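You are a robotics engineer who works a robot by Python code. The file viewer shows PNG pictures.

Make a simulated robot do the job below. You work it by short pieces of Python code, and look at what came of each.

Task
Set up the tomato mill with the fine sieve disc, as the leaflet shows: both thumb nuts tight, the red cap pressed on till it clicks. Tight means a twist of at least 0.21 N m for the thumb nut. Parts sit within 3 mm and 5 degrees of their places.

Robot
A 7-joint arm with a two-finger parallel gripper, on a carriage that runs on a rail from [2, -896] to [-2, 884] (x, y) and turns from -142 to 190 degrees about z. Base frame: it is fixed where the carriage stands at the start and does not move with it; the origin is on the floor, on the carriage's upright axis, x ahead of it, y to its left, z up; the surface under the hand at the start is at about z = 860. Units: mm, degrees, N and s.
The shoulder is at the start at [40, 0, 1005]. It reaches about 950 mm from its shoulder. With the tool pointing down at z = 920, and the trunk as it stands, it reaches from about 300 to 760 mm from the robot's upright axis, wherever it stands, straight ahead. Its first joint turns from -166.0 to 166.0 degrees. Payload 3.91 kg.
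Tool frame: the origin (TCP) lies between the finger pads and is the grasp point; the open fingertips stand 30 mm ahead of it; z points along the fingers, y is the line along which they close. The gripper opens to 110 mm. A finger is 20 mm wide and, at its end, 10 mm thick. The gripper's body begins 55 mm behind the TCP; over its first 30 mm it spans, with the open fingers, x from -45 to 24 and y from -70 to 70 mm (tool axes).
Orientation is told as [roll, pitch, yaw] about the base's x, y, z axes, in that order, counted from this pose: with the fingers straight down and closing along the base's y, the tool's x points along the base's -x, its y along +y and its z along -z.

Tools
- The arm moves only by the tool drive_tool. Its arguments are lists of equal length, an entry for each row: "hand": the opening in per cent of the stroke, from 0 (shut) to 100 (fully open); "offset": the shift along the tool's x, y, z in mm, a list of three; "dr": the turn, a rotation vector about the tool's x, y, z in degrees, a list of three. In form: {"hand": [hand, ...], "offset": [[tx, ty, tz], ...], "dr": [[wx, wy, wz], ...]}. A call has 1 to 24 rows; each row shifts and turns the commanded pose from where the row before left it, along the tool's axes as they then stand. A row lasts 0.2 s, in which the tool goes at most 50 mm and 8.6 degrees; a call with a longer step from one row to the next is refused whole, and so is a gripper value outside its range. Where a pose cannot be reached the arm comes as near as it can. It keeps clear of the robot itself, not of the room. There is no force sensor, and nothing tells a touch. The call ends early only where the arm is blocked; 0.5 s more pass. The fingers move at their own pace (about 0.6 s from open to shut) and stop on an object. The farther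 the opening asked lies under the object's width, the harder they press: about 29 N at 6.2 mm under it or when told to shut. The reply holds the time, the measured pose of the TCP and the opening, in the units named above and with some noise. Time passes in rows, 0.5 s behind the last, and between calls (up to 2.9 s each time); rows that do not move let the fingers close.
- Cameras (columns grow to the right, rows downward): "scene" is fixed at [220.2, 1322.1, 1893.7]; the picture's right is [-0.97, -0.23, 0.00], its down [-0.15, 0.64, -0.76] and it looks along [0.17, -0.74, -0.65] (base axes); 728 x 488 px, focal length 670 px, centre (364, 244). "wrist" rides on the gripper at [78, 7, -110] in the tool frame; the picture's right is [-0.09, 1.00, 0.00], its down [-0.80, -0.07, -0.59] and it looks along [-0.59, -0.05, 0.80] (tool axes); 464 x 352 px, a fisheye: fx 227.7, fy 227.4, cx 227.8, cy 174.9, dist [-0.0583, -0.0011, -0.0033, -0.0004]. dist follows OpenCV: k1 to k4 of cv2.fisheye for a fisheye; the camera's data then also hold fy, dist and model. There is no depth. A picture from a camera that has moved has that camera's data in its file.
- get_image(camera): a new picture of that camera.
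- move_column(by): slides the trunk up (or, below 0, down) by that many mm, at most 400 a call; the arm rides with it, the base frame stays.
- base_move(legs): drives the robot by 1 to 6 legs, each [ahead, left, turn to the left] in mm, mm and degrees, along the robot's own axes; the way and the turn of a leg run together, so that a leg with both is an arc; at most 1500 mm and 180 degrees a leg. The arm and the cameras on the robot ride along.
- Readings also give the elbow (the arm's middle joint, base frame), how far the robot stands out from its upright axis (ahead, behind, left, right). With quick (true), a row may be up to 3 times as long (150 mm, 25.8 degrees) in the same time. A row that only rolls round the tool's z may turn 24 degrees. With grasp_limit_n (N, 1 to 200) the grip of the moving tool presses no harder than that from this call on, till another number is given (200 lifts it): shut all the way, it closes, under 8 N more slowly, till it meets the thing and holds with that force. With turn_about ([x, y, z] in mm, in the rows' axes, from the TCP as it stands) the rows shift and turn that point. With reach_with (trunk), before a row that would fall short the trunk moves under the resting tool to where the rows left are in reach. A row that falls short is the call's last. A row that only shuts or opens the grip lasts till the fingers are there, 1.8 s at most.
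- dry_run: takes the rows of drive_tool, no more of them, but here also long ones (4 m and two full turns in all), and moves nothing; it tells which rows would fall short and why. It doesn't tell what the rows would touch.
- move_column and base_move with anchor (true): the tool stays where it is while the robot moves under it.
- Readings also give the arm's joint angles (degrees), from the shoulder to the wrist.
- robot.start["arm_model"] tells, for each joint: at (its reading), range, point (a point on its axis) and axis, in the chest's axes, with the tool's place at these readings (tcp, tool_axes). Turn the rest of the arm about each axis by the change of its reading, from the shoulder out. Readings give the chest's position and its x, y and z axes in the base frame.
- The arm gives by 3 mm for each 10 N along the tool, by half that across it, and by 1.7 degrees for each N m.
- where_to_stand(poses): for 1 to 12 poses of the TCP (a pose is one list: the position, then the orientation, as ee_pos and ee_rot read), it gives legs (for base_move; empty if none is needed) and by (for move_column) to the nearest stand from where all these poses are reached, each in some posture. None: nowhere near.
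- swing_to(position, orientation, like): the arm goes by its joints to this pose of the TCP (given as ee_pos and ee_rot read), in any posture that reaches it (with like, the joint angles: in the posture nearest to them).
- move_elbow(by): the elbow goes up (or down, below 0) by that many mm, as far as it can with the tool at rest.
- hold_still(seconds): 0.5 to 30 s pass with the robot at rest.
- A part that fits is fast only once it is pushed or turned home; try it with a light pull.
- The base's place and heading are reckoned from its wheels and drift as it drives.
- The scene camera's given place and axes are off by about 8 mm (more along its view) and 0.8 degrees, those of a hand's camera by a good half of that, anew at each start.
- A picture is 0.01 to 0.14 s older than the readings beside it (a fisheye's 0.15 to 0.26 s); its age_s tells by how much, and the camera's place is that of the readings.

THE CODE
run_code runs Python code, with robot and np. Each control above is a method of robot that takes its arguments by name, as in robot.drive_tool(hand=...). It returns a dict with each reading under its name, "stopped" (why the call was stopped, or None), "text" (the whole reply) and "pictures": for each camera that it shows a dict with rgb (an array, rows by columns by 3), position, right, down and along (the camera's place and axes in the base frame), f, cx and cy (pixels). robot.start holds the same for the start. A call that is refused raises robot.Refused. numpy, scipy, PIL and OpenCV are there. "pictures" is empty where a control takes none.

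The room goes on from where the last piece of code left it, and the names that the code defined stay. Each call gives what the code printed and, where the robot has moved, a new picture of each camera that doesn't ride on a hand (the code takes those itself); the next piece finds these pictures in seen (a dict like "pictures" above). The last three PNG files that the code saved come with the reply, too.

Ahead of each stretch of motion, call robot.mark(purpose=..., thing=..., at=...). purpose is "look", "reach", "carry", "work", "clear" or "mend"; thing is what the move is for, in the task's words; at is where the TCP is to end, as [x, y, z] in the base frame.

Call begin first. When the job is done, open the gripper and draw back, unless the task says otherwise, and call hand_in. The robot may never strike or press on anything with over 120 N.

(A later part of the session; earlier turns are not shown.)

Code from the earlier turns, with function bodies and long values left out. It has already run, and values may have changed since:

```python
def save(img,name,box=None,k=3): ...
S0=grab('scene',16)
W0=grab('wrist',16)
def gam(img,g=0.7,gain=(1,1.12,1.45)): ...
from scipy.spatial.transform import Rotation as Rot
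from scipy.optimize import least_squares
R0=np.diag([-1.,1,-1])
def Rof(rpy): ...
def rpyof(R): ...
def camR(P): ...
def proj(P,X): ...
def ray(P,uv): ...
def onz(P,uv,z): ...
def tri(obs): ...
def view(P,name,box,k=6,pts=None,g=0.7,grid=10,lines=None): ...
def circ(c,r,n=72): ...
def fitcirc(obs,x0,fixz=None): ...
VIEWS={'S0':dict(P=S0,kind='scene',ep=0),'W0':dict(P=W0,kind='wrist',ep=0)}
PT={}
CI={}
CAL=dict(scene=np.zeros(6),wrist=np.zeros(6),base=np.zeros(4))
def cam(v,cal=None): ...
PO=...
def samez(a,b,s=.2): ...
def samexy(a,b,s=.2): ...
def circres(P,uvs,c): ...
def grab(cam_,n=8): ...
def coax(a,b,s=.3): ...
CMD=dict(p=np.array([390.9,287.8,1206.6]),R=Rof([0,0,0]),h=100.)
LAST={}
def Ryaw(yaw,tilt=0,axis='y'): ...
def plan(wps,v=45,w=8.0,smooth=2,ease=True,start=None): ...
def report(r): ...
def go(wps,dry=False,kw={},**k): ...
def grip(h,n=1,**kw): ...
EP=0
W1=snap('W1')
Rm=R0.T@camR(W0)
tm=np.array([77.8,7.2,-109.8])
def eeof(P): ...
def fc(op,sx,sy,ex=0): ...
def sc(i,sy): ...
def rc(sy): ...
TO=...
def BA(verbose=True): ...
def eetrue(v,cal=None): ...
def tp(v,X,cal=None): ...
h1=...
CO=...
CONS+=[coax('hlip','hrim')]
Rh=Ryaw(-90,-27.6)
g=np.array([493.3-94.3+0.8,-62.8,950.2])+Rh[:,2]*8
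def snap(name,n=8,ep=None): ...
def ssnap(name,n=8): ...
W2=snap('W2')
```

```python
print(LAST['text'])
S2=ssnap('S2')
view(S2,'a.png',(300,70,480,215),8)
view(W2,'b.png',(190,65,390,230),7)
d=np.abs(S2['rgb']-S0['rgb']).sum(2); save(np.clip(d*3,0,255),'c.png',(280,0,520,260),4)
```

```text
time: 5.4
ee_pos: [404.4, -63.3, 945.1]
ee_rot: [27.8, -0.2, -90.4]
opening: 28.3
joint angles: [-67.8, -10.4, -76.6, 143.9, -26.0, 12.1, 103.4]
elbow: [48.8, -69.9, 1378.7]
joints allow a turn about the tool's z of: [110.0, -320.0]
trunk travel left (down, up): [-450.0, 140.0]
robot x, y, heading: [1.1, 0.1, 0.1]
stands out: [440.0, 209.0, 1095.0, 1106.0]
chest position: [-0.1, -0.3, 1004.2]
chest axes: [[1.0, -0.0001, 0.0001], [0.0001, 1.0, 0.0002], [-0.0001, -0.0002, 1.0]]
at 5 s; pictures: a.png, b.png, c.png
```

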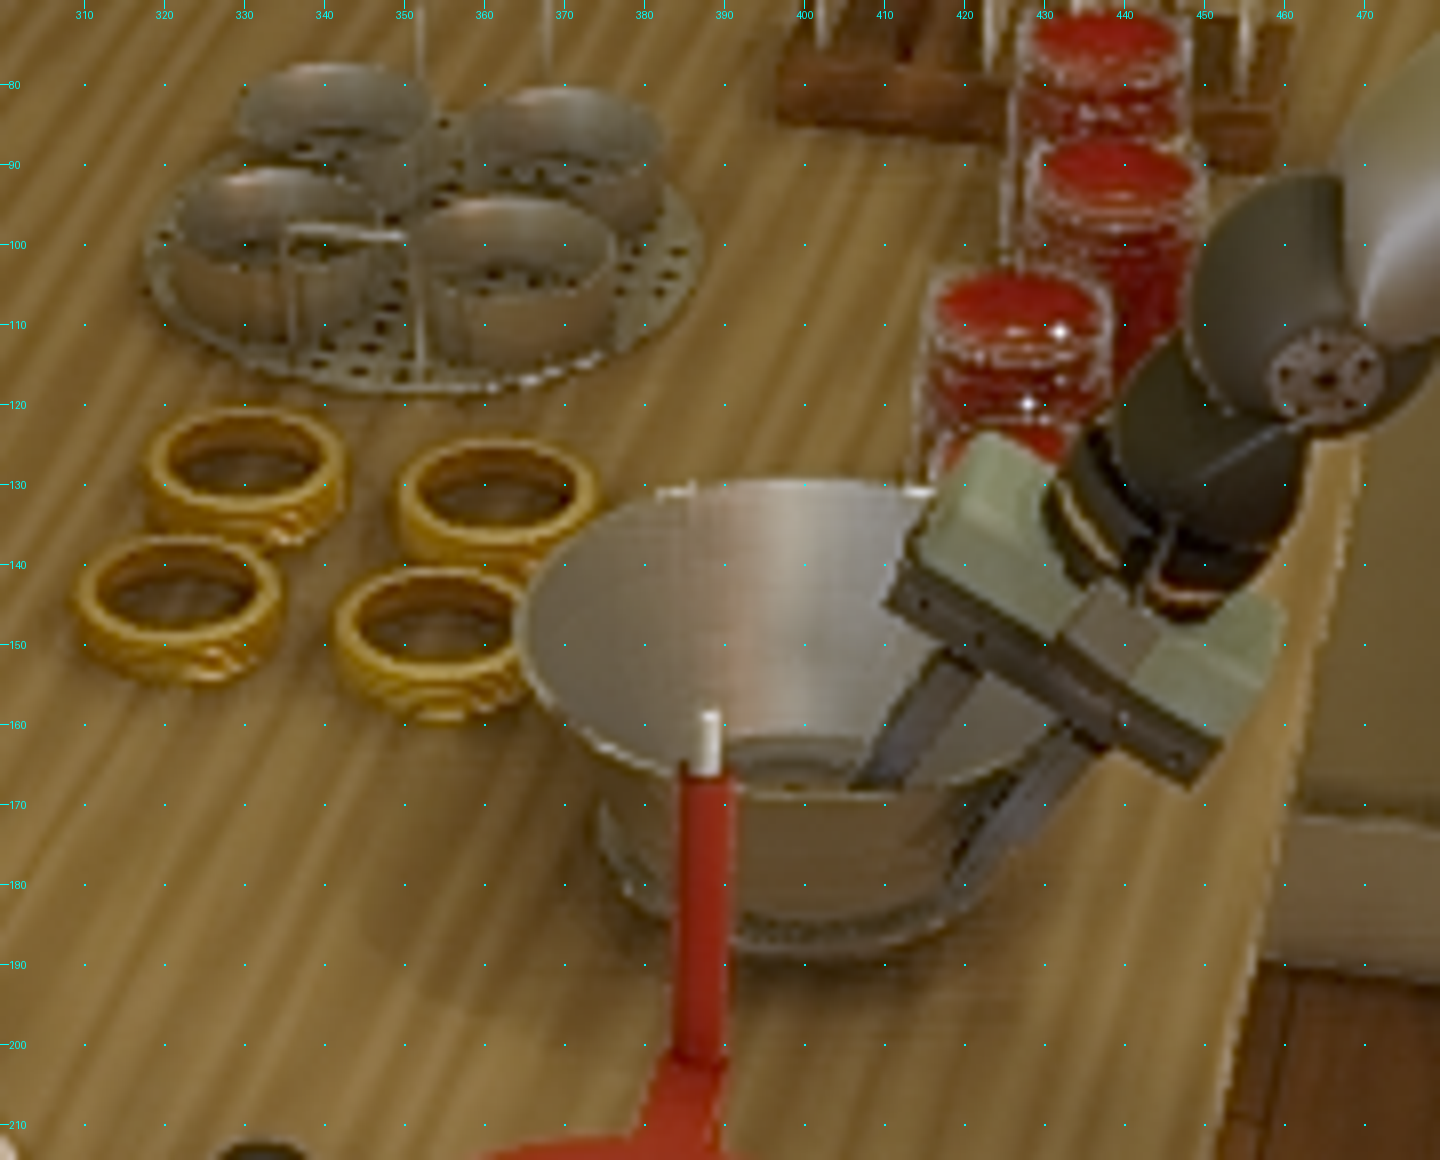

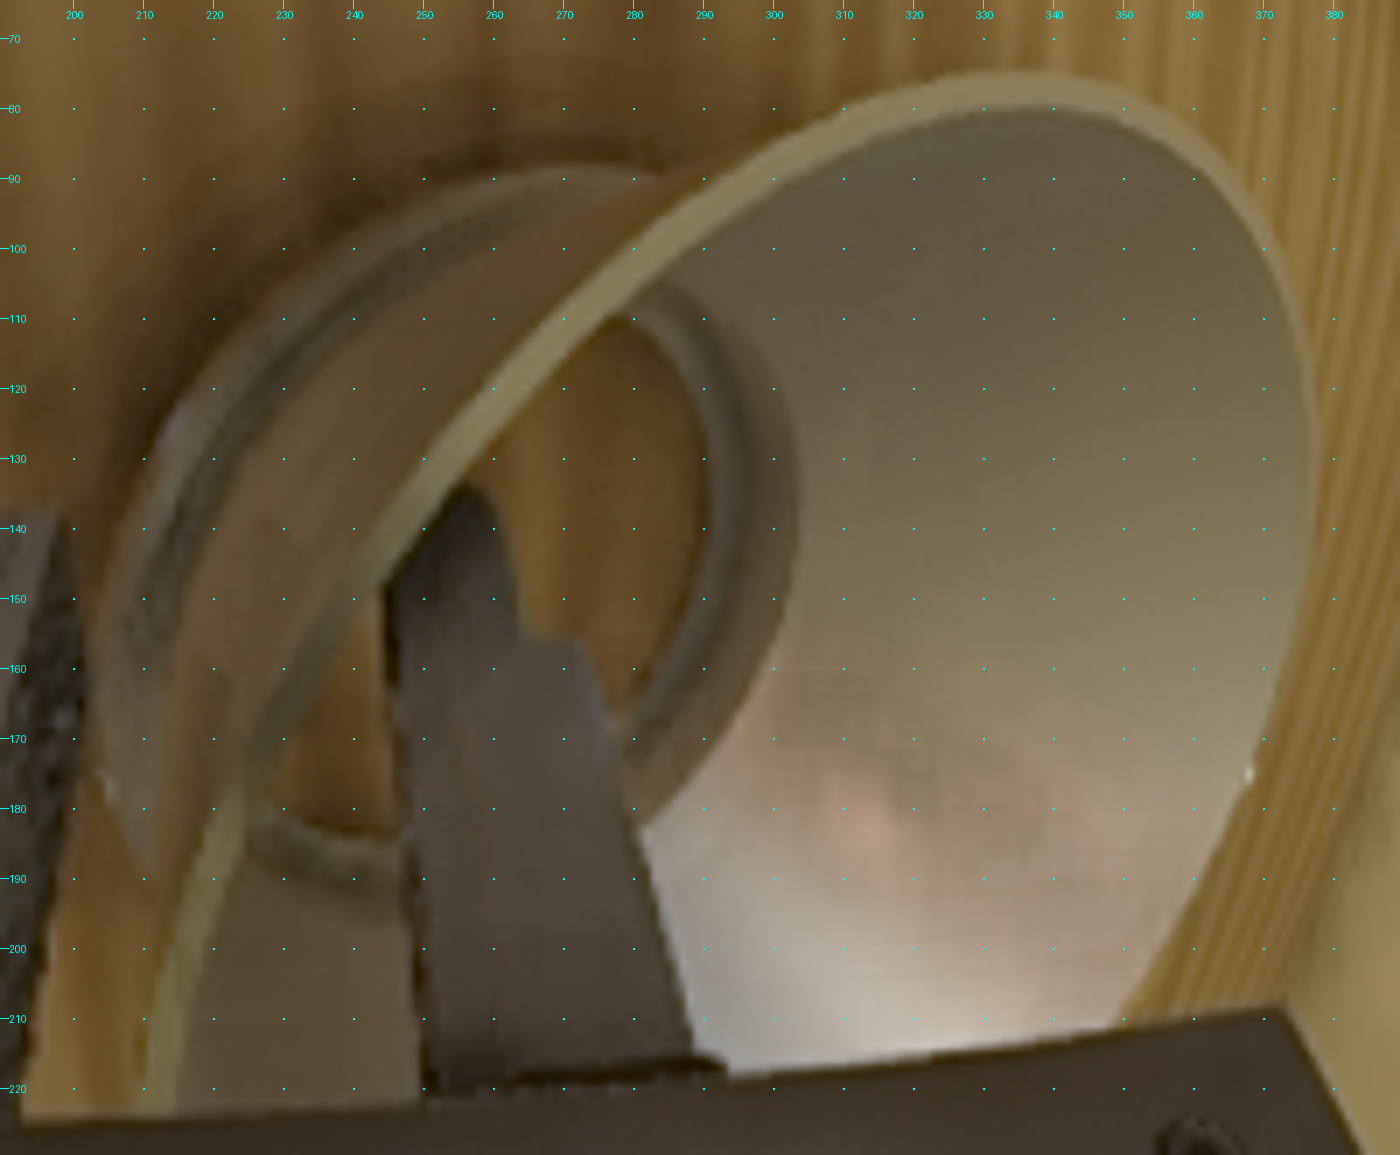

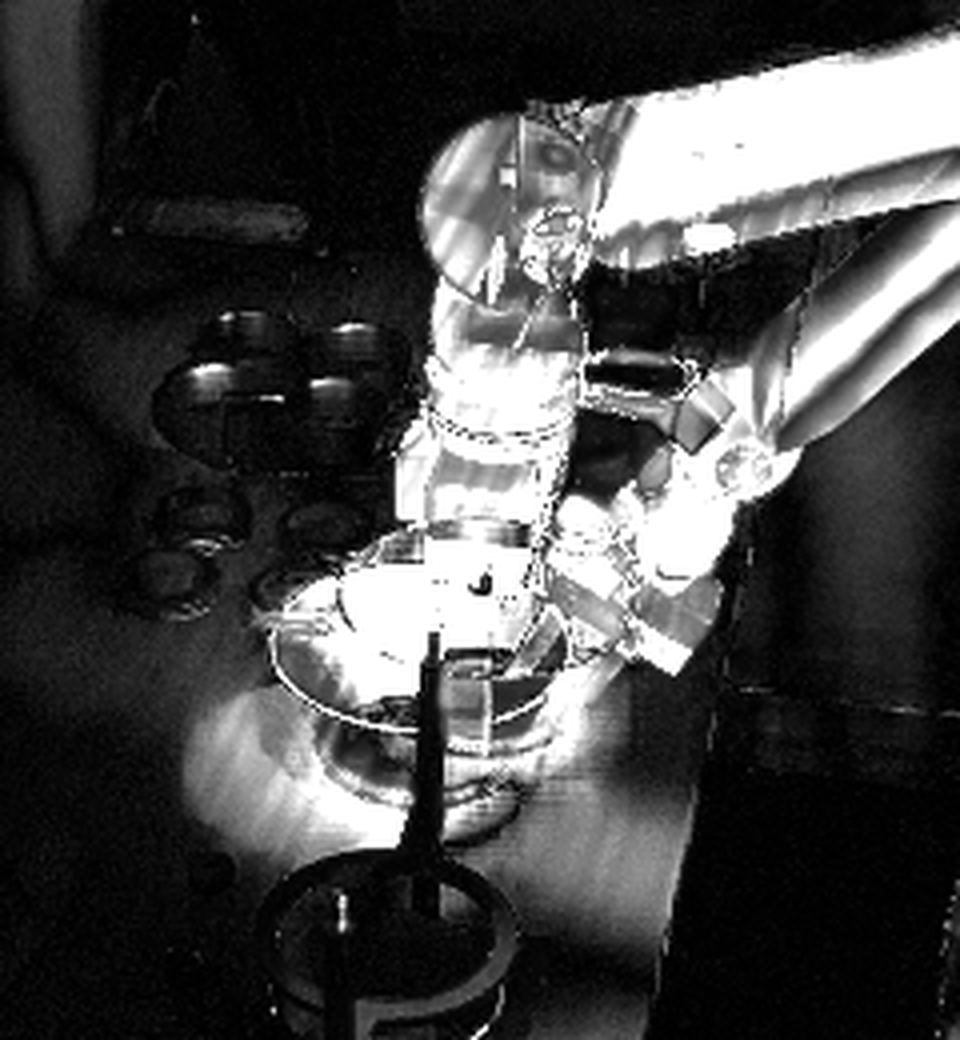

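```python
HOP=dict(hrim=(0,CI['hrim'][3]),hjun=(CI['hjun'][2]-CI['hrim'][2],CI['hjun'][3]),hfl=(CI['hfl'][2]-CI['hrim'][2],CI['hfl'][3]),hlip=(CI['hlip'][2]-CI['hrim'][2],CI['hlip'][3]))
def curve_res(P,uvs,X):
    c=proj(P,X); a=c[:-1]; d=c[1:]-a; L=(d**2).sum(1)+1e-12; out=[]
    for u in np.asarray(uvs,float):
        t=np.clip(((u-a)*d).sum(1)/L,0,1); e=u-(a+d*t[:,None]); i=np.argmin((e**2).sum(1)); out.append((e[i,0]*d[i,1]-e[i,1]*d[i,0])/np.sqrt(L[i]))
    return np.array(out)
def body(x,pts): return np.asarray(pts)@Rot.from_rotvec(np.radians([x[3],x[4],x[5] if len(x)>5 else 0])).as_matrix().T+x[:3]
def fitround(model,obs,x0,tilt_sig=5,extra=None):
    def res(x):
        o=[curve_res(P,uv,body(x,circ([0,0,model[n][0]],model[n][1],181)))/.6 for P,n,uv in obs]+[x[3:5]/tilt_sig]
        if extra: o.append(np.atleast_1d(extra(x)))
        return np.concatenate(o)
    r=least_squares(res,x0,loss='soft_l1'); sd=np.sqrt(np.diag(np.linalg.pinv(r.jac.T@r.jac))); print(r.x,'+-',sd,'rms',np.sqrt(np.mean(r.fun**2))); return r.x
o2=[(W2,'hrim',[(212,220),(215.5,200),(222,180),(243,143),(260,122.5),(280,103),(300,87.5),(320,78.7),(335,77),(350,79.3),(365,91),(374,110),(376.8,130),(374.5,152),(368,175),(358,196)]),
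    (W2,'hjun',[(304,137),(302,121),(295,110),(301.5,155),(293,170),(284,181)]),(W2,'hlip',[(290.5,137),(288,122),(280,111),(288,153),(281,165),(240,184),(230,181)]),
    (W2,'hfl',[(272,87.8),(255,90),(240,97.5),(225,111),(213,127),(205,146),(203,163),(205,178)]),
    (S2,'hrim',[(364,148),(368,139),(380,132),(400,129.3),(415,131),(370,159.5),(380,165),(400,168.6),(415,168)]),(S2,'hfl',[(374,172),(378,181),(400,189),(415,186.3)])]
xh=fitround(HOP,o2,np.array([470,-110,950,0,0.]))
for n,uv in dict(jar1=(427,127.5),jar2=(427,109)).items(): print(n,onz(cam('S1'),uv,960))
print('jar base',onz(cam('S1'),(428,154),858))
```

```text
[ 484.14 -112.03  949.75   -0.39   -0.22] +- [0.35 0.25 0.41 0.18 0.16] rms 3.8909189094618783
jar1 [ 411.73 -226.78  960.  ]
jar2 [ 427.29 -323.65  960.  ]
jar base [ 407.  -255.5  858. ]
at 5 s; pictures: none, as the robot has not moved
```

```python
fitround(HOP,o2[:4],np.array([470,-110,950,0,0.]))
fitround(HOP,o2[4:],np.array([470,-110,950,0,0.]),tilt_sig=1,extra=lambda x:(x[2]-950)/.5)
W2b=snap('W2b'); print(robot.get_image(camera='wrist')['taken'], VIEWS['W2']['P']['age_s'])
view(W2b,'a.png',(0,0,464,352),3,grid=20,lines=[proj(W2b,body(xh,circ([0,0,m[0]],m[1]))) for m in HOP.values()])
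S2b=ssnap('S2b')
view(S2b,'b.png',(300,70,480,215),8,lines=[proj(S2b,body(xh,circ([0,0,m[0]],m[1]))) for m in HOP.values()])
```

```text
[ 484.55 -112.12  949.32   -0.47   -0.26] +- [0.34 0.24 0.41 0.18 0.16] rms 0.7260071481719904
[ 464.45 -126.34  950.01    0.16   -0.14] +- [0.93 1.24 0.5  0.48 0.62] rms 0.33430522613255526
W2b ee [404.51 -63.64 944.5 ] [ 27.79  -0.14 -90.38] err [ 1.   -0.84  1.39]
 0.205
at 5 s; pictures: a.png, b.png
```

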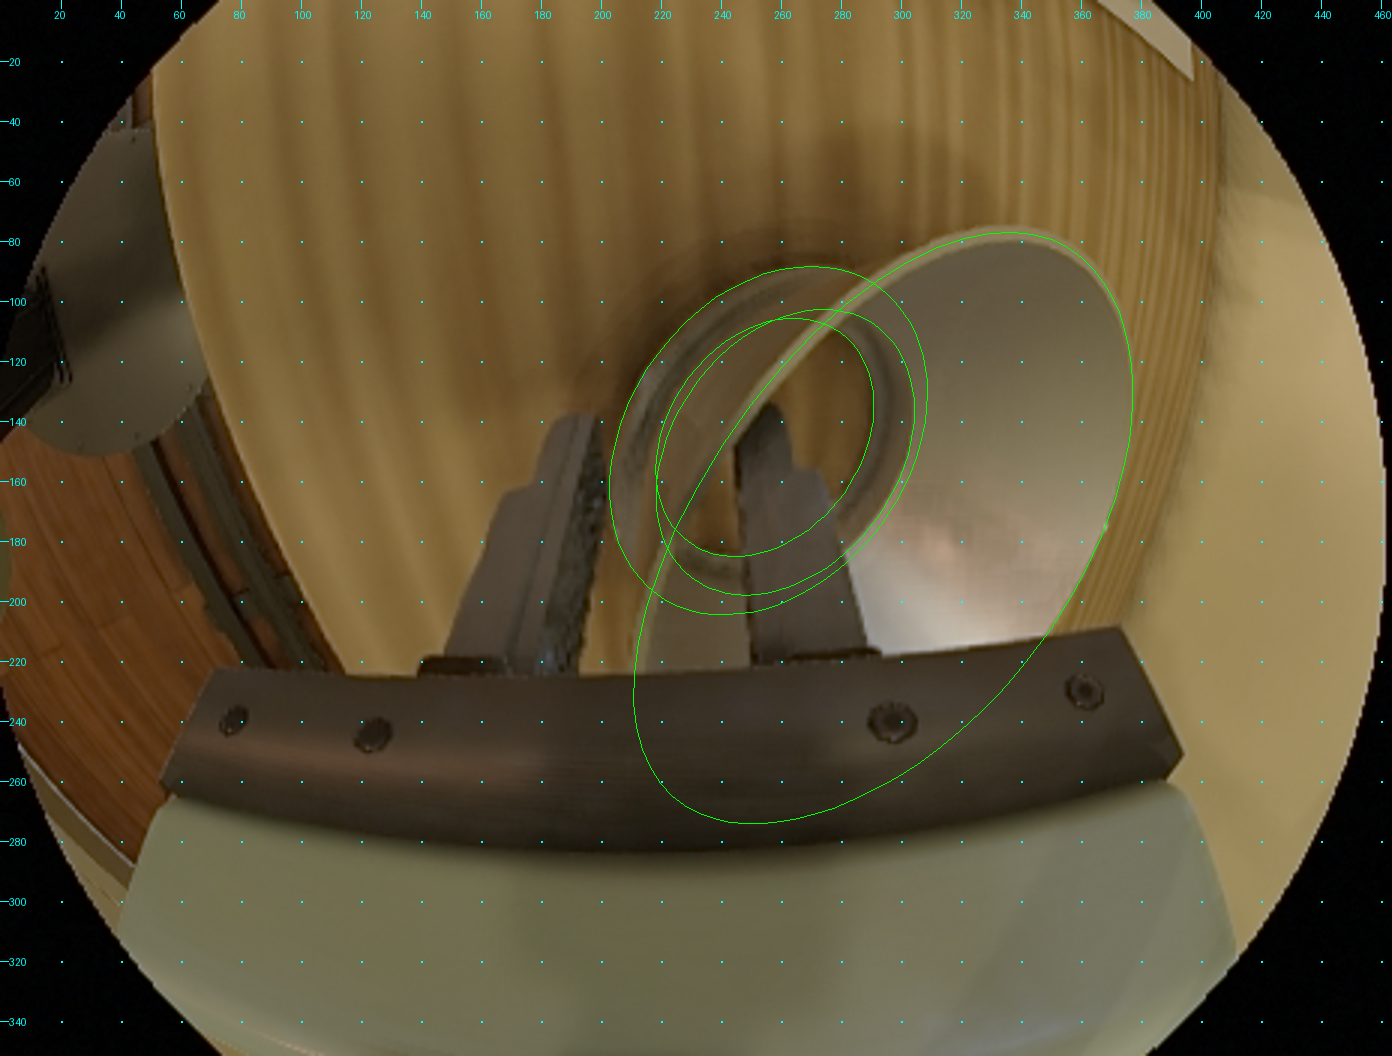

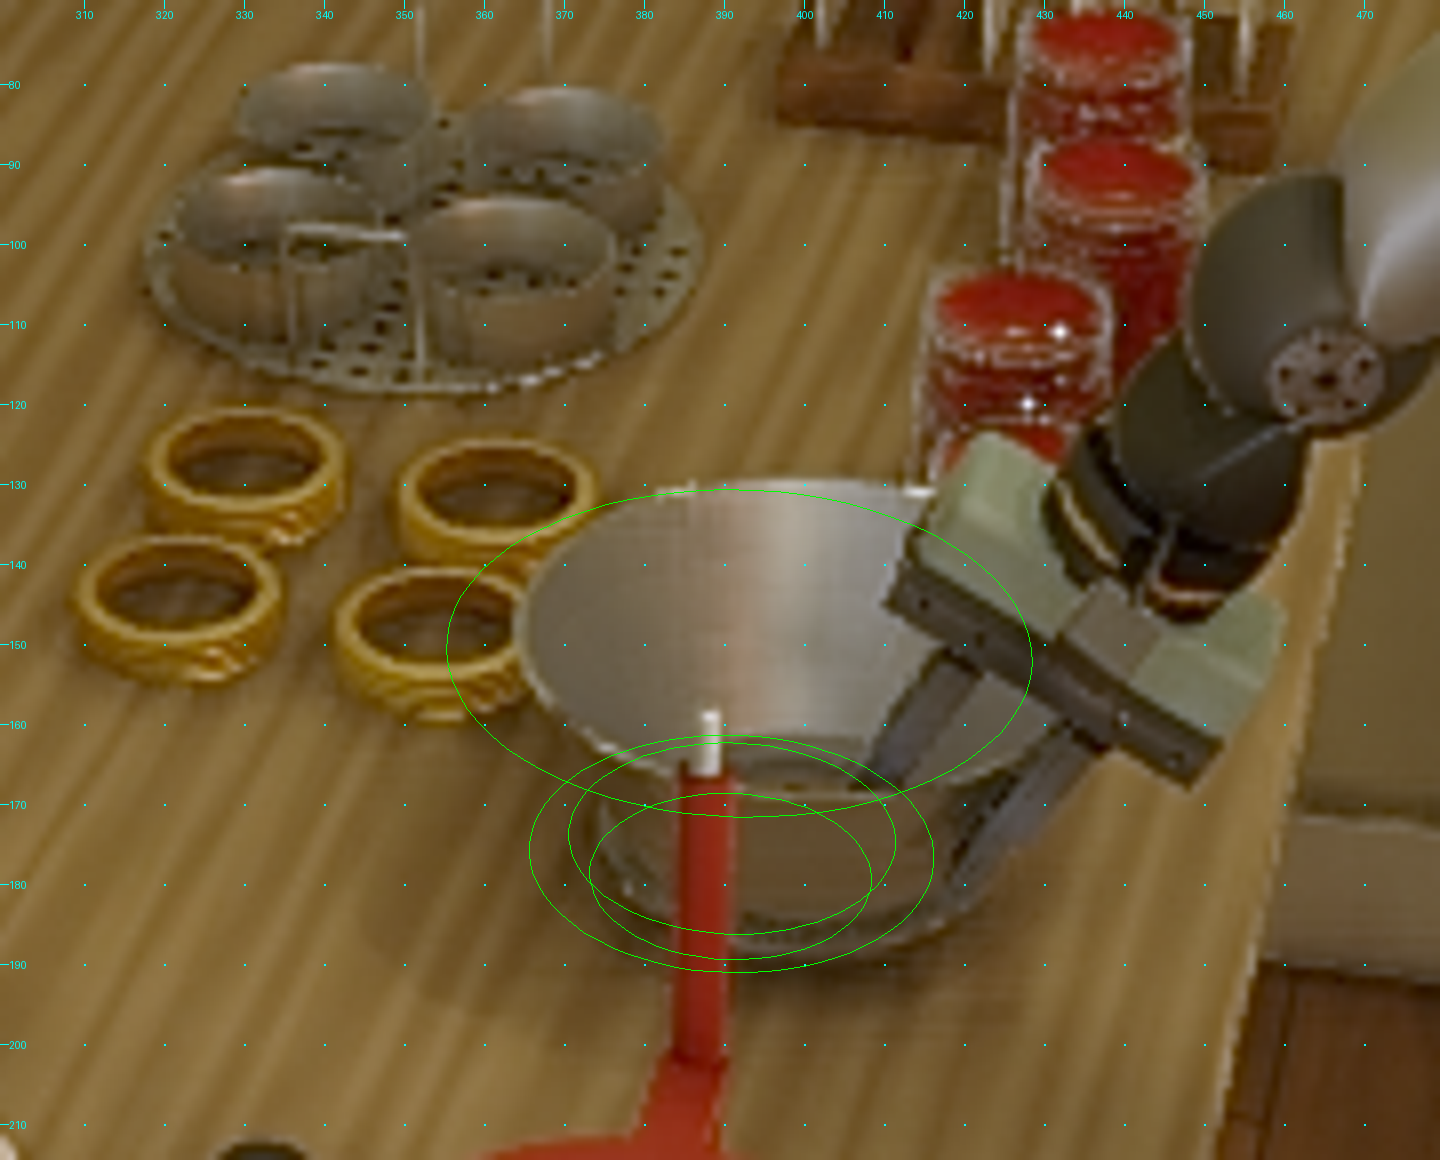

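```python
W1=cam('W1');W0c=cam('W0')
print(onz(W0c,[(240,30.5),(280,29.8),(340,36.5),(70,72),(380,45)],857))
print(onz(W1,[(109.5,20),(114,60),(121,100),(132,140),(144,167)],857), onz(W1,(371.7,25),858))
print(onz(W2,[(51,20),(53.5,60),(60,100),(74,140),(92,180),(114,220)],857), onz(W2,(397,27),858))
o=28.3/2
tips=tp('S2',[[10,o+5,30],[10,-o-5,30],[23,25.3,-63],[23,-25.3,-63],[23,46.2,-63],[23,-46.2,-63]])
print(proj(S2,tips))
print(robot.get_image(camera='scene')['pictures']['scene']['age_s'])
```

```text
[[310.66 319.1  857.  ]
 [310.14 396.32 857.  ]
 [312.   527.78 857.  ]
 [310.99 -80.95 857.  ]
 [310.91 641.1  857.  ]]
[[ 311.74   63.65  857.  ]
 [ 310.19    9.81  857.  ]
 [ 308.27  -42.36  857.  ]
 [ 308.19  -98.45  857.  ]
 [ 312.55 -142.75  857.  ]] [858.36  71.83 858.  ]
[[ 317.75   65.63  857.  ]
 [ 316.56   28.09  857.  ]
 [ 314.5    -6.51  857.  ]
 [ 315.19  -43.33  857.  ]
 [ 315.83  -84.69  857.  ]
 [ 316.45 -136.31  857.  ]] [859.7   69.22 858.  ]
[[405.97 172.84]
 [418.82 180.45]
 [421.86 149.06]
 [439.5  159.67]
 [414.53 144.65]
 [446.73 164.02]]
0.043
at 5 s; pictures: none, as the robot has not moved
```

```python
r=robot.hold_still(seconds=0.8); report(r)
W3=snap('W3'); S3=ssnap('S3')
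xs=np.array([464.45,-126.34,950,0,0])
view(W3,'a.png',(0,0,464,352),3,grid=20,lines=[proj(W3,body(xs,circ([0,0,m[0]],m[1]))) for m in HOP.values()])
view(S3,'b.png',(300,70,480,215),8,lines=[proj(S3,body(xs,circ([0,0,m[0]],m[1]))) for m in HOP.values()])
```

```text
t 6.2 pos [404.1 -63.6 944.8] err [ 0.59 -0.8   1.69] roterr [-0.1 -0.4 -0.4] open 27.9 J [-67.5, -10.4, -76.5, 144.1, -26.1, 11.8, 103.4] stopped None
W3 ee [404.75 -64.72 944.42] [ 27.87  -0.19 -90.37] err [ 1.24 -1.92  1.31]
at 6 s; pictures: scene, a.png, b.png
```

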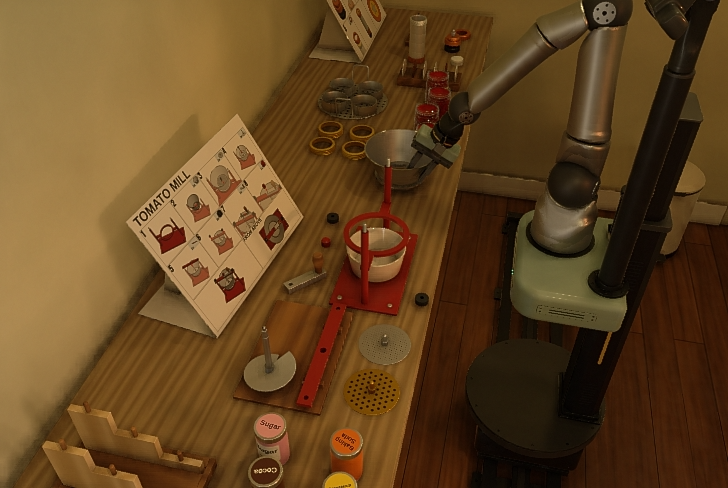

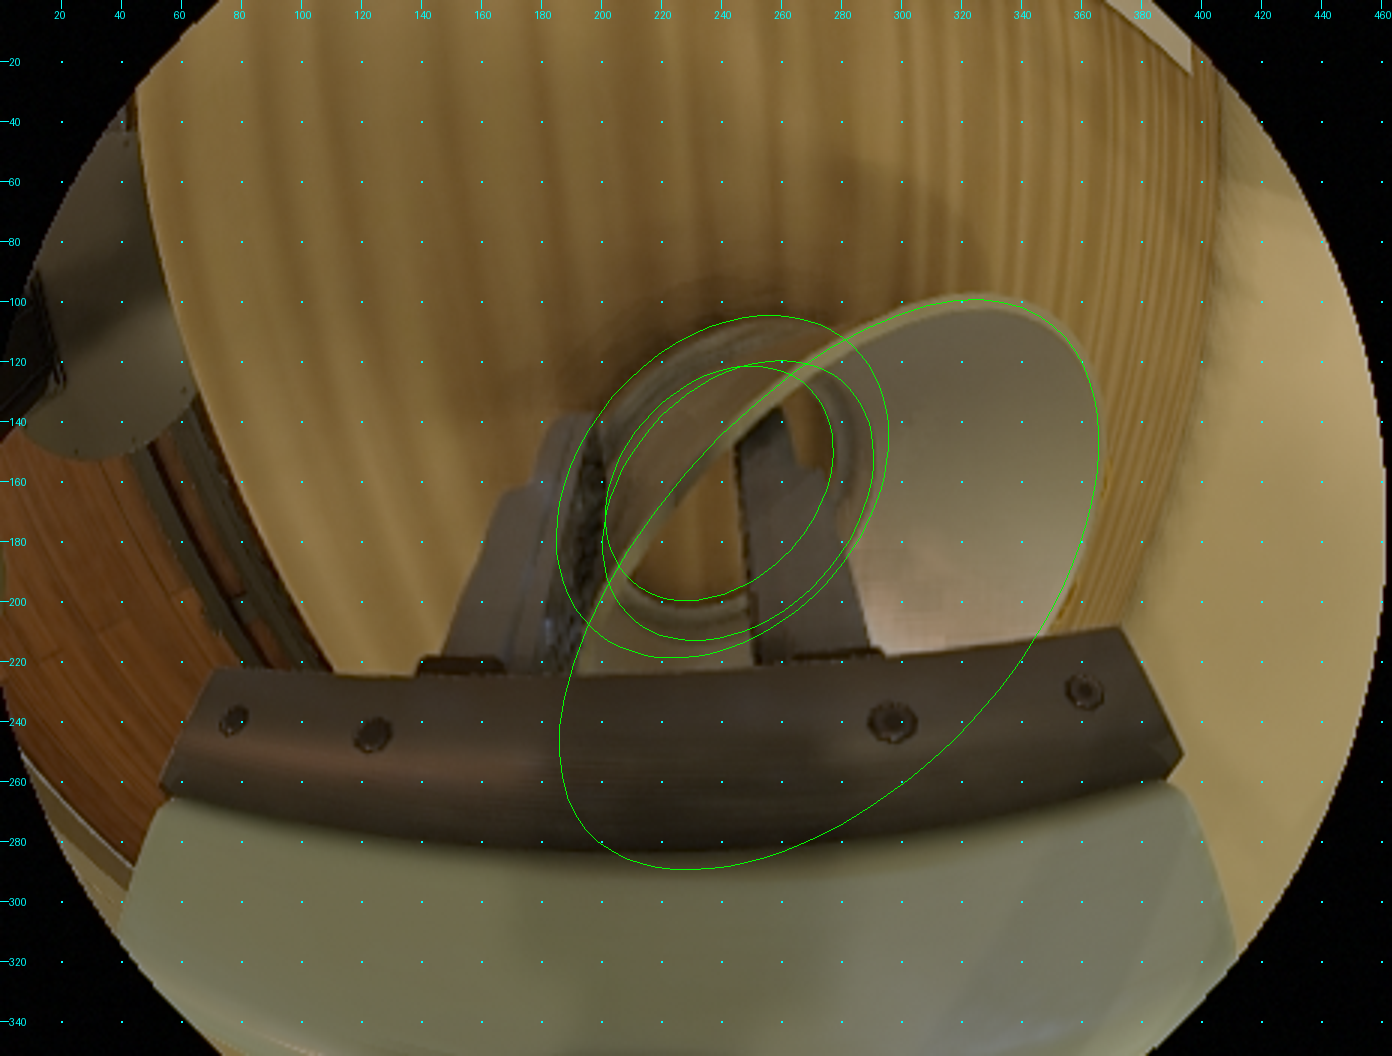

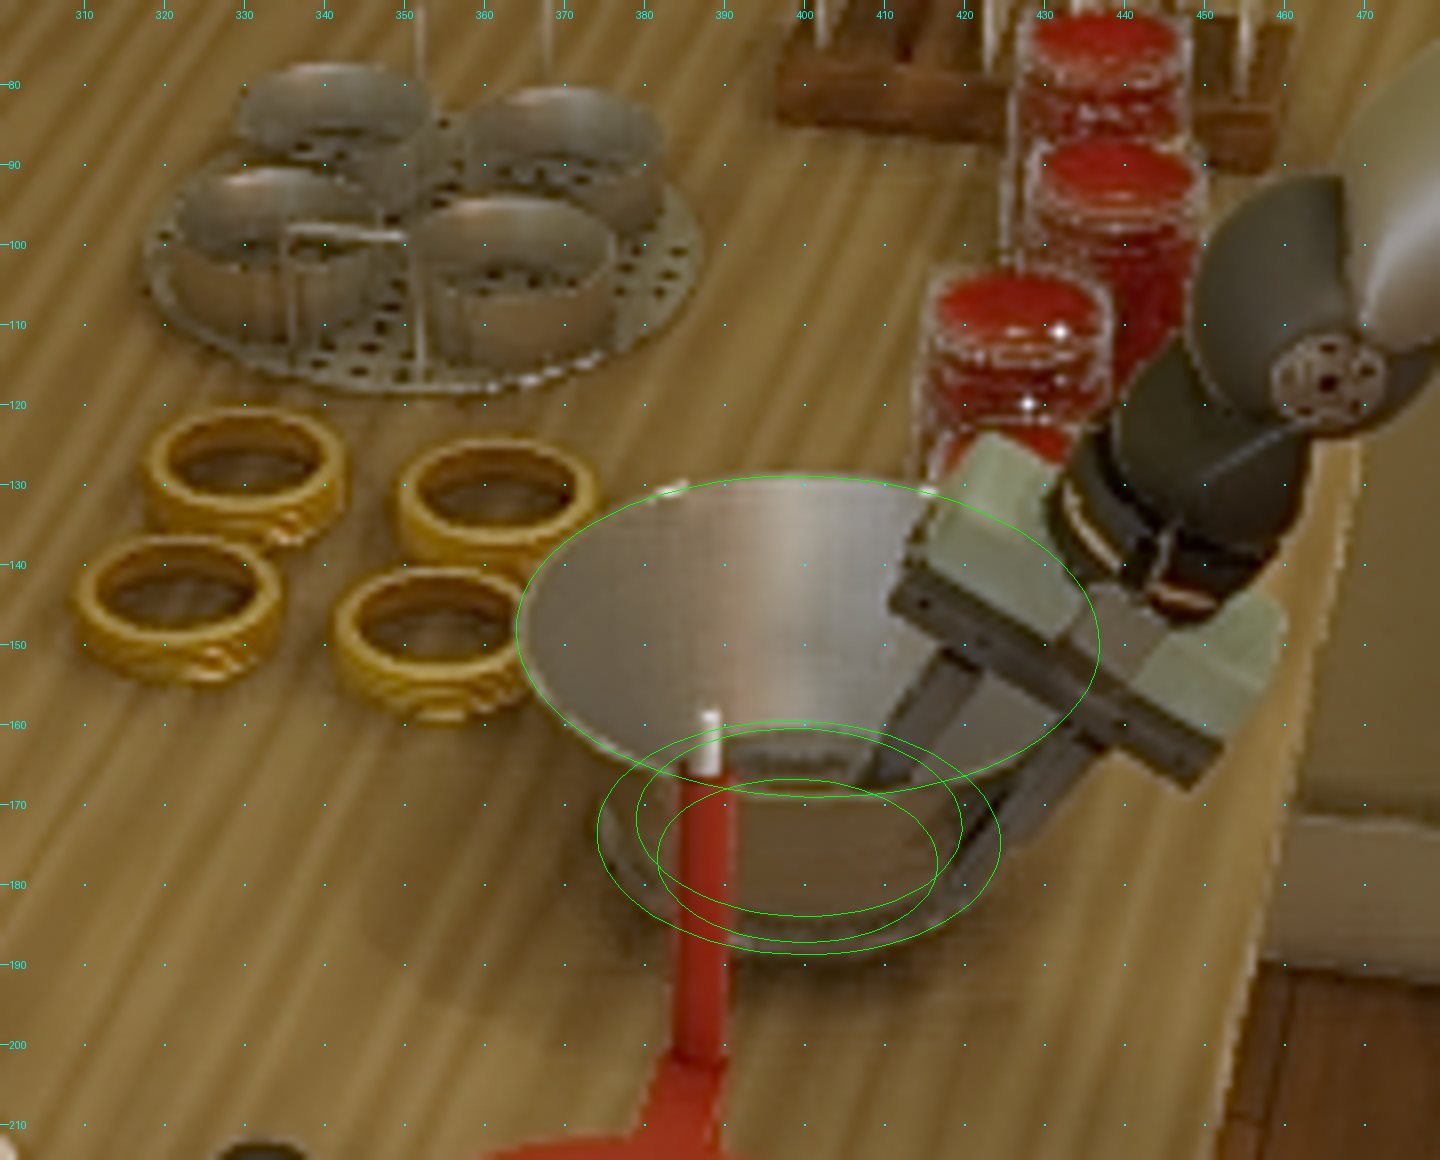

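```python
AM=robot.start['arm_model']; q0=np.array(AM['at']); AX=np.array(AM['axis']); AX/=np.linalg.norm(AX,axis=1)[:,None]; AP=np.array(AM['point']); LIM=np.array(AM['range'])
def fk(q,chest,full=False):
    R=np.eye(3); t=np.zeros(3); pts=[]
    for i in range(7):
        pts.append(R@AP[i]+t+chest)
        Ri=Rot.from_rotvec(AX[i]*np.radians(q[i]-q0[i])).as_matrix(); t=t+R@(AP[i]-Ri@AP[i]); R=R@Ri
    p=R@np.array(AM['tcp'])+t+chest; Rt=R@np.array(AM['tool_axes']).T
    return (p,Rt,np.array(pts)) if full else (p,Rt)
def ik(p,R,chest,qi=None,j3=0):
    if qi is None:
        az=np.degrees(np.arctan2(p[1]-chest[1],p[0]-40)); yaw=np.degrees(np.arctan2(-R[0,1],R[1,1])); qi=np.array([-az,30,0,90,0,60,az-yaw])
    def res(q):
        a,b=fk(q,chest); return np.r_[a-p,Rot.from_matrix(b@R.T).as_rotvec()*300,(q[2]-j3)*.05]
    r=least_squares(res,np.clip(qi,LIM[:,0]+.1,LIM[:,1]-.1),bounds=(LIM[:,0],LIM[:,1])); return r.x.round(1),round(float(np.linalg.norm(r.fun[:6])),1)
print(fk(LAST['joint angles'],np.array(LAST['chest position']))[0])
ch=np.array([0,0,1144.])
Rf=Ryaw(-90,27.6); hc=np.array([464.5,-126.3,950])
gf=hc+[94.3-0.3,0,0]+Rf[:,2]*8; hv=gf-Rf[:,2]*130
mc=np.array([449.6,235.4,965.6-(869.5-3-950)]); gm=mc-hc+gf
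for n,p in dict(hv=hv,g=gf,up=gf+[0,0,250],up2=np.r_[gm[:2],gf[2]+250],gm=gm).items(): print(n,p,ik(p,Rf,ch))
qa=np.array(LAST['joint angles']); qb=ik(hv,Rf,ch)[0]
for s in np.linspace(0,1,6): print(fk(qa+(qb-qa)*s,ch)[0])
```

```text
[403.93 -64.51 943.41]
hv [ 615.02 -126.3  1058.12] (array([10.7, 54.7, -0. , 56.2, -5. , 96.3, 80. ]), 0.0)
g [ 554.79 -126.3   942.91] (array([11.7, 54. , -0. , 78. , -5.6, 75.3, 81. ]), 0.0)
up [ 554.79 -126.3  1192.91] (array([ 11.7,  38. ,  -0. ,  65.3,  -5.6, 103.8,  78.3]), 0.0)
up2 [ 539.89  235.4  1192.91] (array([-21.6,  41.2,   0. ,  59.5,  10.2, 104.9, 112. ]), 0.0)
gm [ 539.89  235.4  1042.01] (array([-21.6,  48.2,   0. ,  71.6,   9.8,  86.3, 108.7]), 0.0)
[ 404.03  -64.21 1083.31]
[ 468.35 -107.13 1151.44]
[ 523.81 -112.11 1178.22]
[ 571.81 -105.08 1154.39]
[ 603.33 -105.62 1102.85]
[ 614.87 -126.67 1058.02]
at 6 s; pictures: none, as the robot has not moved
```

```python
robot.mark(purpose='mend',thing='hopper',at=hv.round().tolist())
grip(82)
r=robot.move_column(by=140); CMD['p']=CMD['p']+[0,0,140]; report(r)
r=robot.swing_to(position=hv.tolist(),orientation=rpyof(Rf).tolist(),like=qb.tolist()); CMD.update(p=hv.copy(),R=Rf); report(r); print(r['text'])
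W4=snap('W4'); S4=ssnap('S4')
view(W4,'a.png',(0,0,464,352),3,grid=20,lines=[proj(W4,body(xs,circ([0,0,m[0]],m[1]))) for m in HOP.values()])
view(S4,'b.png',(300,70,480,215),8,lines=[proj(S4,body(xs,circ([0,0,m[0]],m[1]))) for m in HOP.values()])
```

```text
t 6.9 pos [403.4 -63.1 944.5] err [-0.11 -0.3   1.39] roterr [ 0.2 -0.  -0.1] open 90.6 J [-68.0, -10.9, -76.9, 144.0, -25.9, 12.4, 103.1] stopped None
t 9.1 pos [ 403.2  -62.7 1084.2] err [-0.31  0.1   1.09] roterr [0.2 0.1 0. ] open 90.6 J [-66.6, -10.8, -75.5, 143.9, -24.4, 12.6, 101.7] stopped None
t 12.7 pos [ 615.  -125.3 1059. ] err [-0.02  1.    0.88] roterr [-0.2 -0.   0.2] open 90.6 J [10.0, 54.7, -1.1, 56.3, -4.5, 96.1, 79.5] stopped None
time: 12.7
ee_pos: [615.0, -125.3, 1059.0]
ee_rot: [-27.6, -0.2, -89.8]
opening: 90.6
joint angles: [10.0, 54.7, -1.1, 56.3, -4.5, 96.1, 79.5]
elbow: [367.1, -60.3, 1333.3]
trunk travel left (down, up): [-590.0, 0.0]
robot x, y, heading: [1.1, 0.2, 0.1]
stands out: [768.0, 209.0, 1095.0, 1106.0]
chest position: [-0.1, 1.0, 1145.4]
chest axes: [[1.0, 0.0, 0.0], [0.0, 1.0, 0.0001], [0.0, -0.0001, 1.0]]
W4 ee [ 615.15 -123.97 1058.53] [-27.66  -0.25 -89.63] err [0.13 2.33 0.41]
at 13 s; pictures: scene, a.png, b.png
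```

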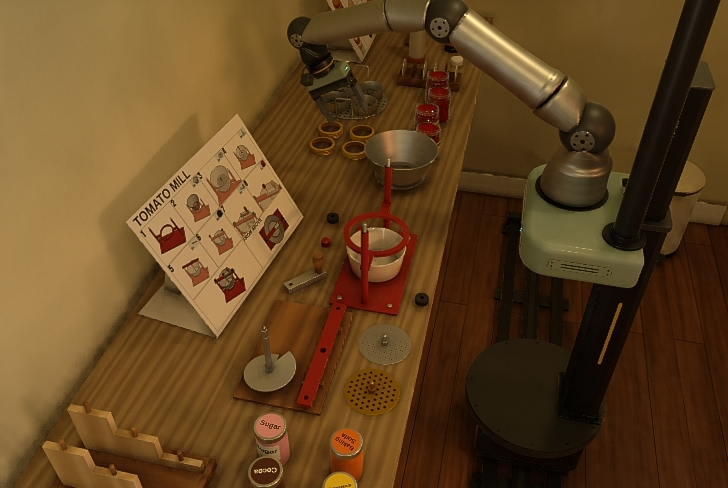

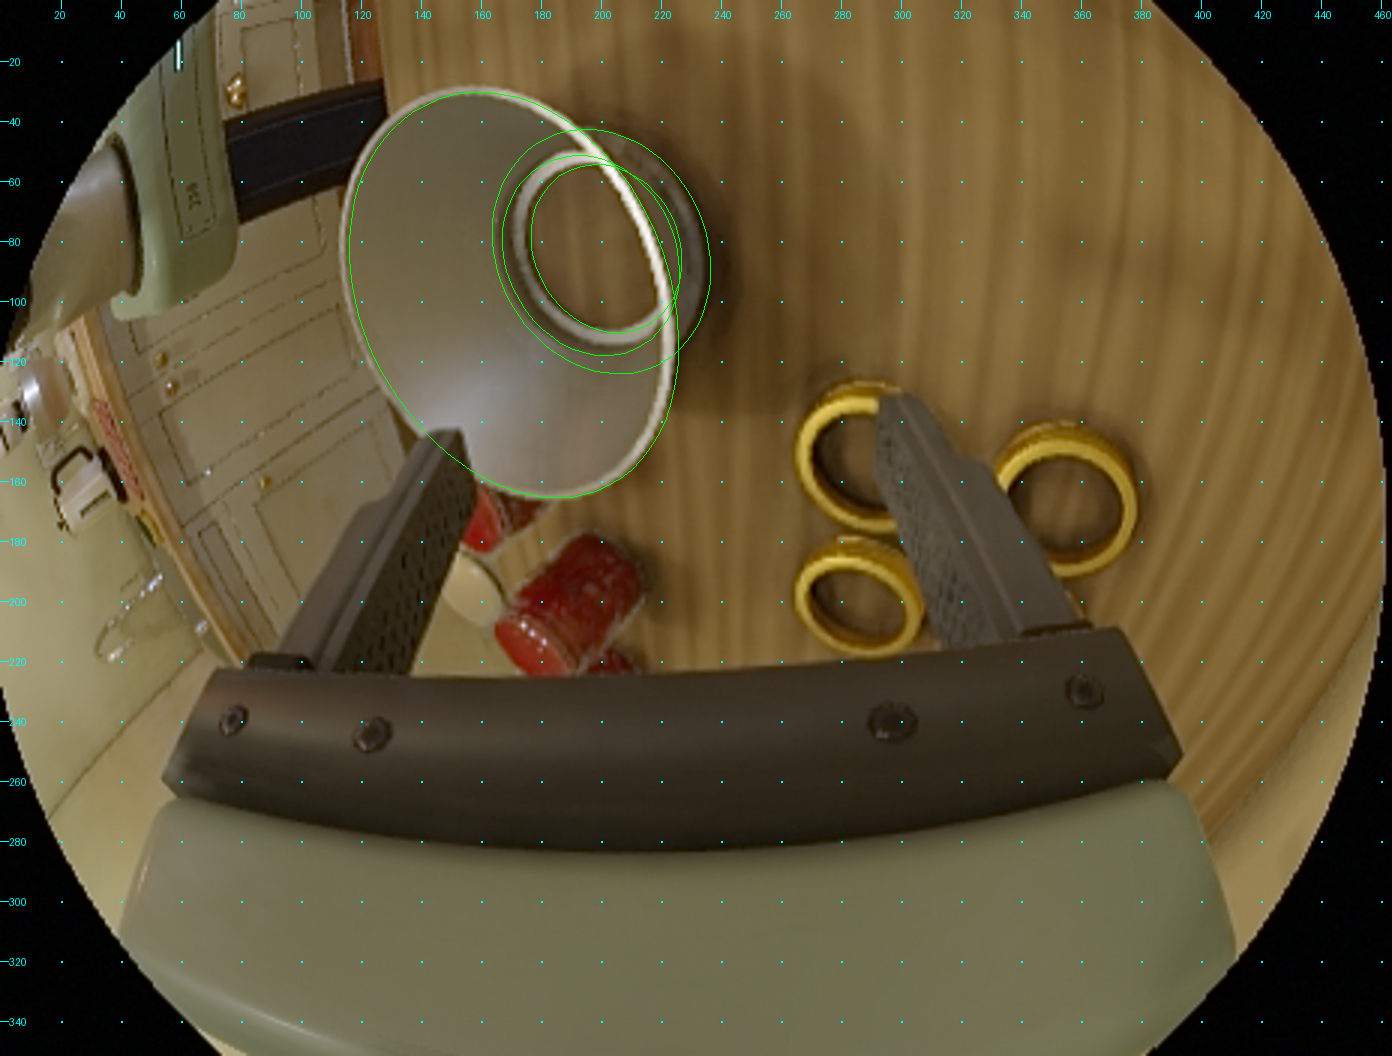

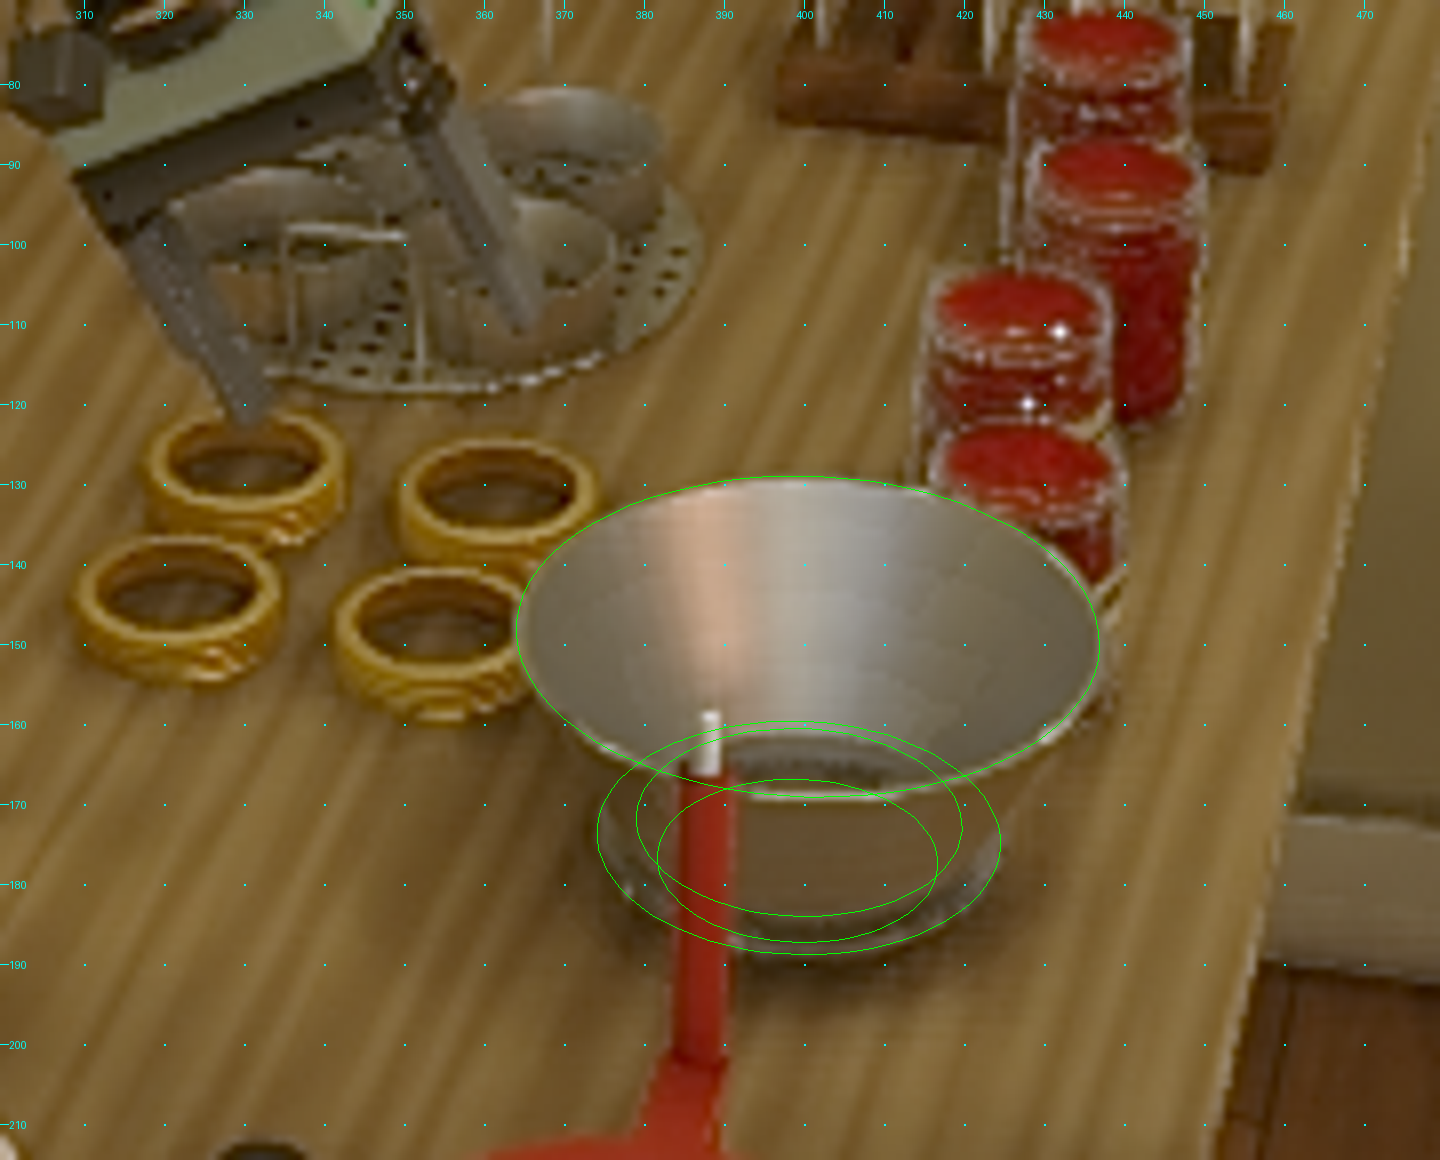

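```python
def go(wps,dry=False,kw={},settle=1,**k):
    rows,end=plan(wps,**k)
    for i in range(settle): rows['hand'].append(float(end['h'])); rows['offset'].append([0,0,0]); rows['dr'].append([0,0,0])
    n=len(rows['hand'])
    if dry:
        print(n,'rows'); print(robot.dry_run(**{a:b[:24] for a,b in rows.items()})['text']); return
    for i in range(0,n,24):
        r=robot.drive_tool(**{a:b[i:i+24] for a,b in rows.items()},**kw)
        if r['stopped']: print(r['text']); break
    CMD.update(end); report(r); return r
gf=gf+[-0.8,0,0]
robot.mark(purpose='reach',thing='hopper',at=gf.round().tolist())
go([(gf,Rf,30)],v=25)
W5=snap('W5')
view(W5,'a.png',(0,0,464,352),3,grid=20,lines=[proj(W5,body(xs,circ([0,0,m[0]],m[1]))) for m in HOP.values()])
```

```text
t 14.5 pos [ 553.4 -125.5  942.6] err [-0.59  0.8  -0.31] roterr [ 0.1  0.2 -0.2] open 32.7 J [10.4, 54.1, -2.0, 78.1, -3.9, 75.1, 80.0] stopped None
W5 ee [ 553.6  -124.01  942.53] [-27.81   0.09 -90.15] err [-0.39  2.29 -0.38]
at 14 s; pictures: scene, a.png
```

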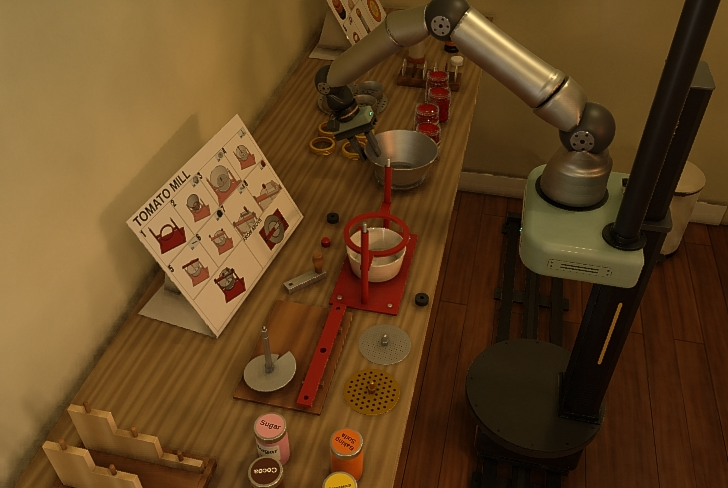

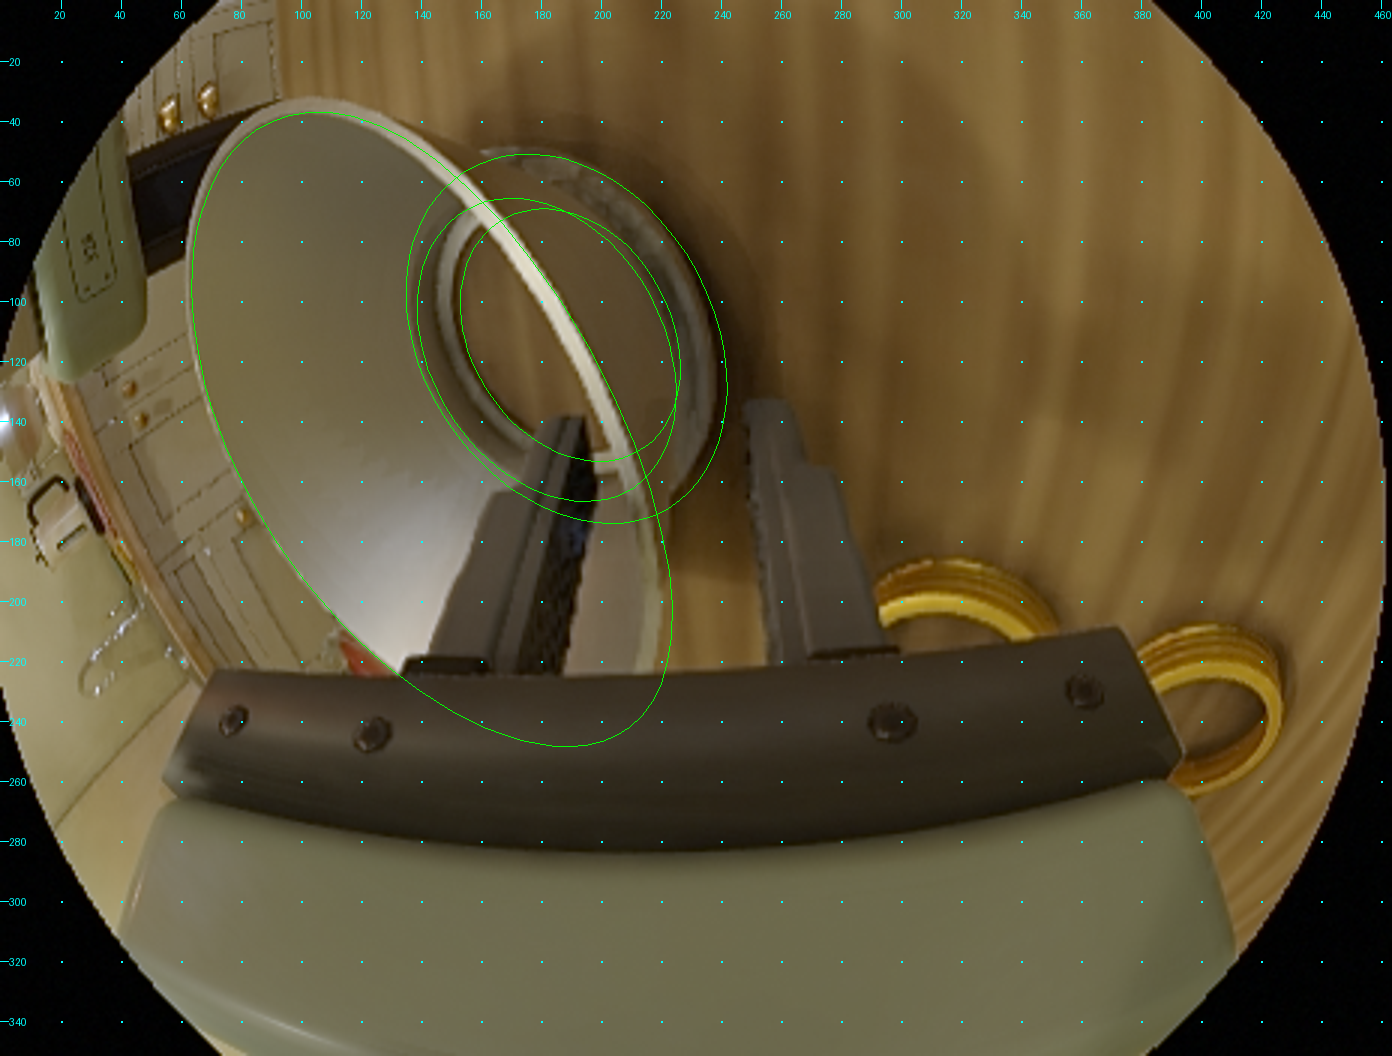

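```python
grip(0,2)
W6=snap('W6')
view(W6,'a.png',(0,0,464,352),3,grid=20,lines=[proj(W6,body(xs,circ([0,0,m[0]],m[1]))) for m in HOP.values()])
```

```text
t 15.2 pos [ 553.5 -124.1  942.7] err [-0.49  2.2  -0.21] roterr [-0.2 -0.2 -0.2] open 3.6 J [10.3, 53.9, -2.1, 78.3, -4.0, 74.9, 80.2] stopped None
W6 ee [ 553.14 -123.97  944.81] [-27.63  -0.12 -90.12] err [-0.85  2.33  1.9 ]
at 15 s; pictures: scene, a.png
```

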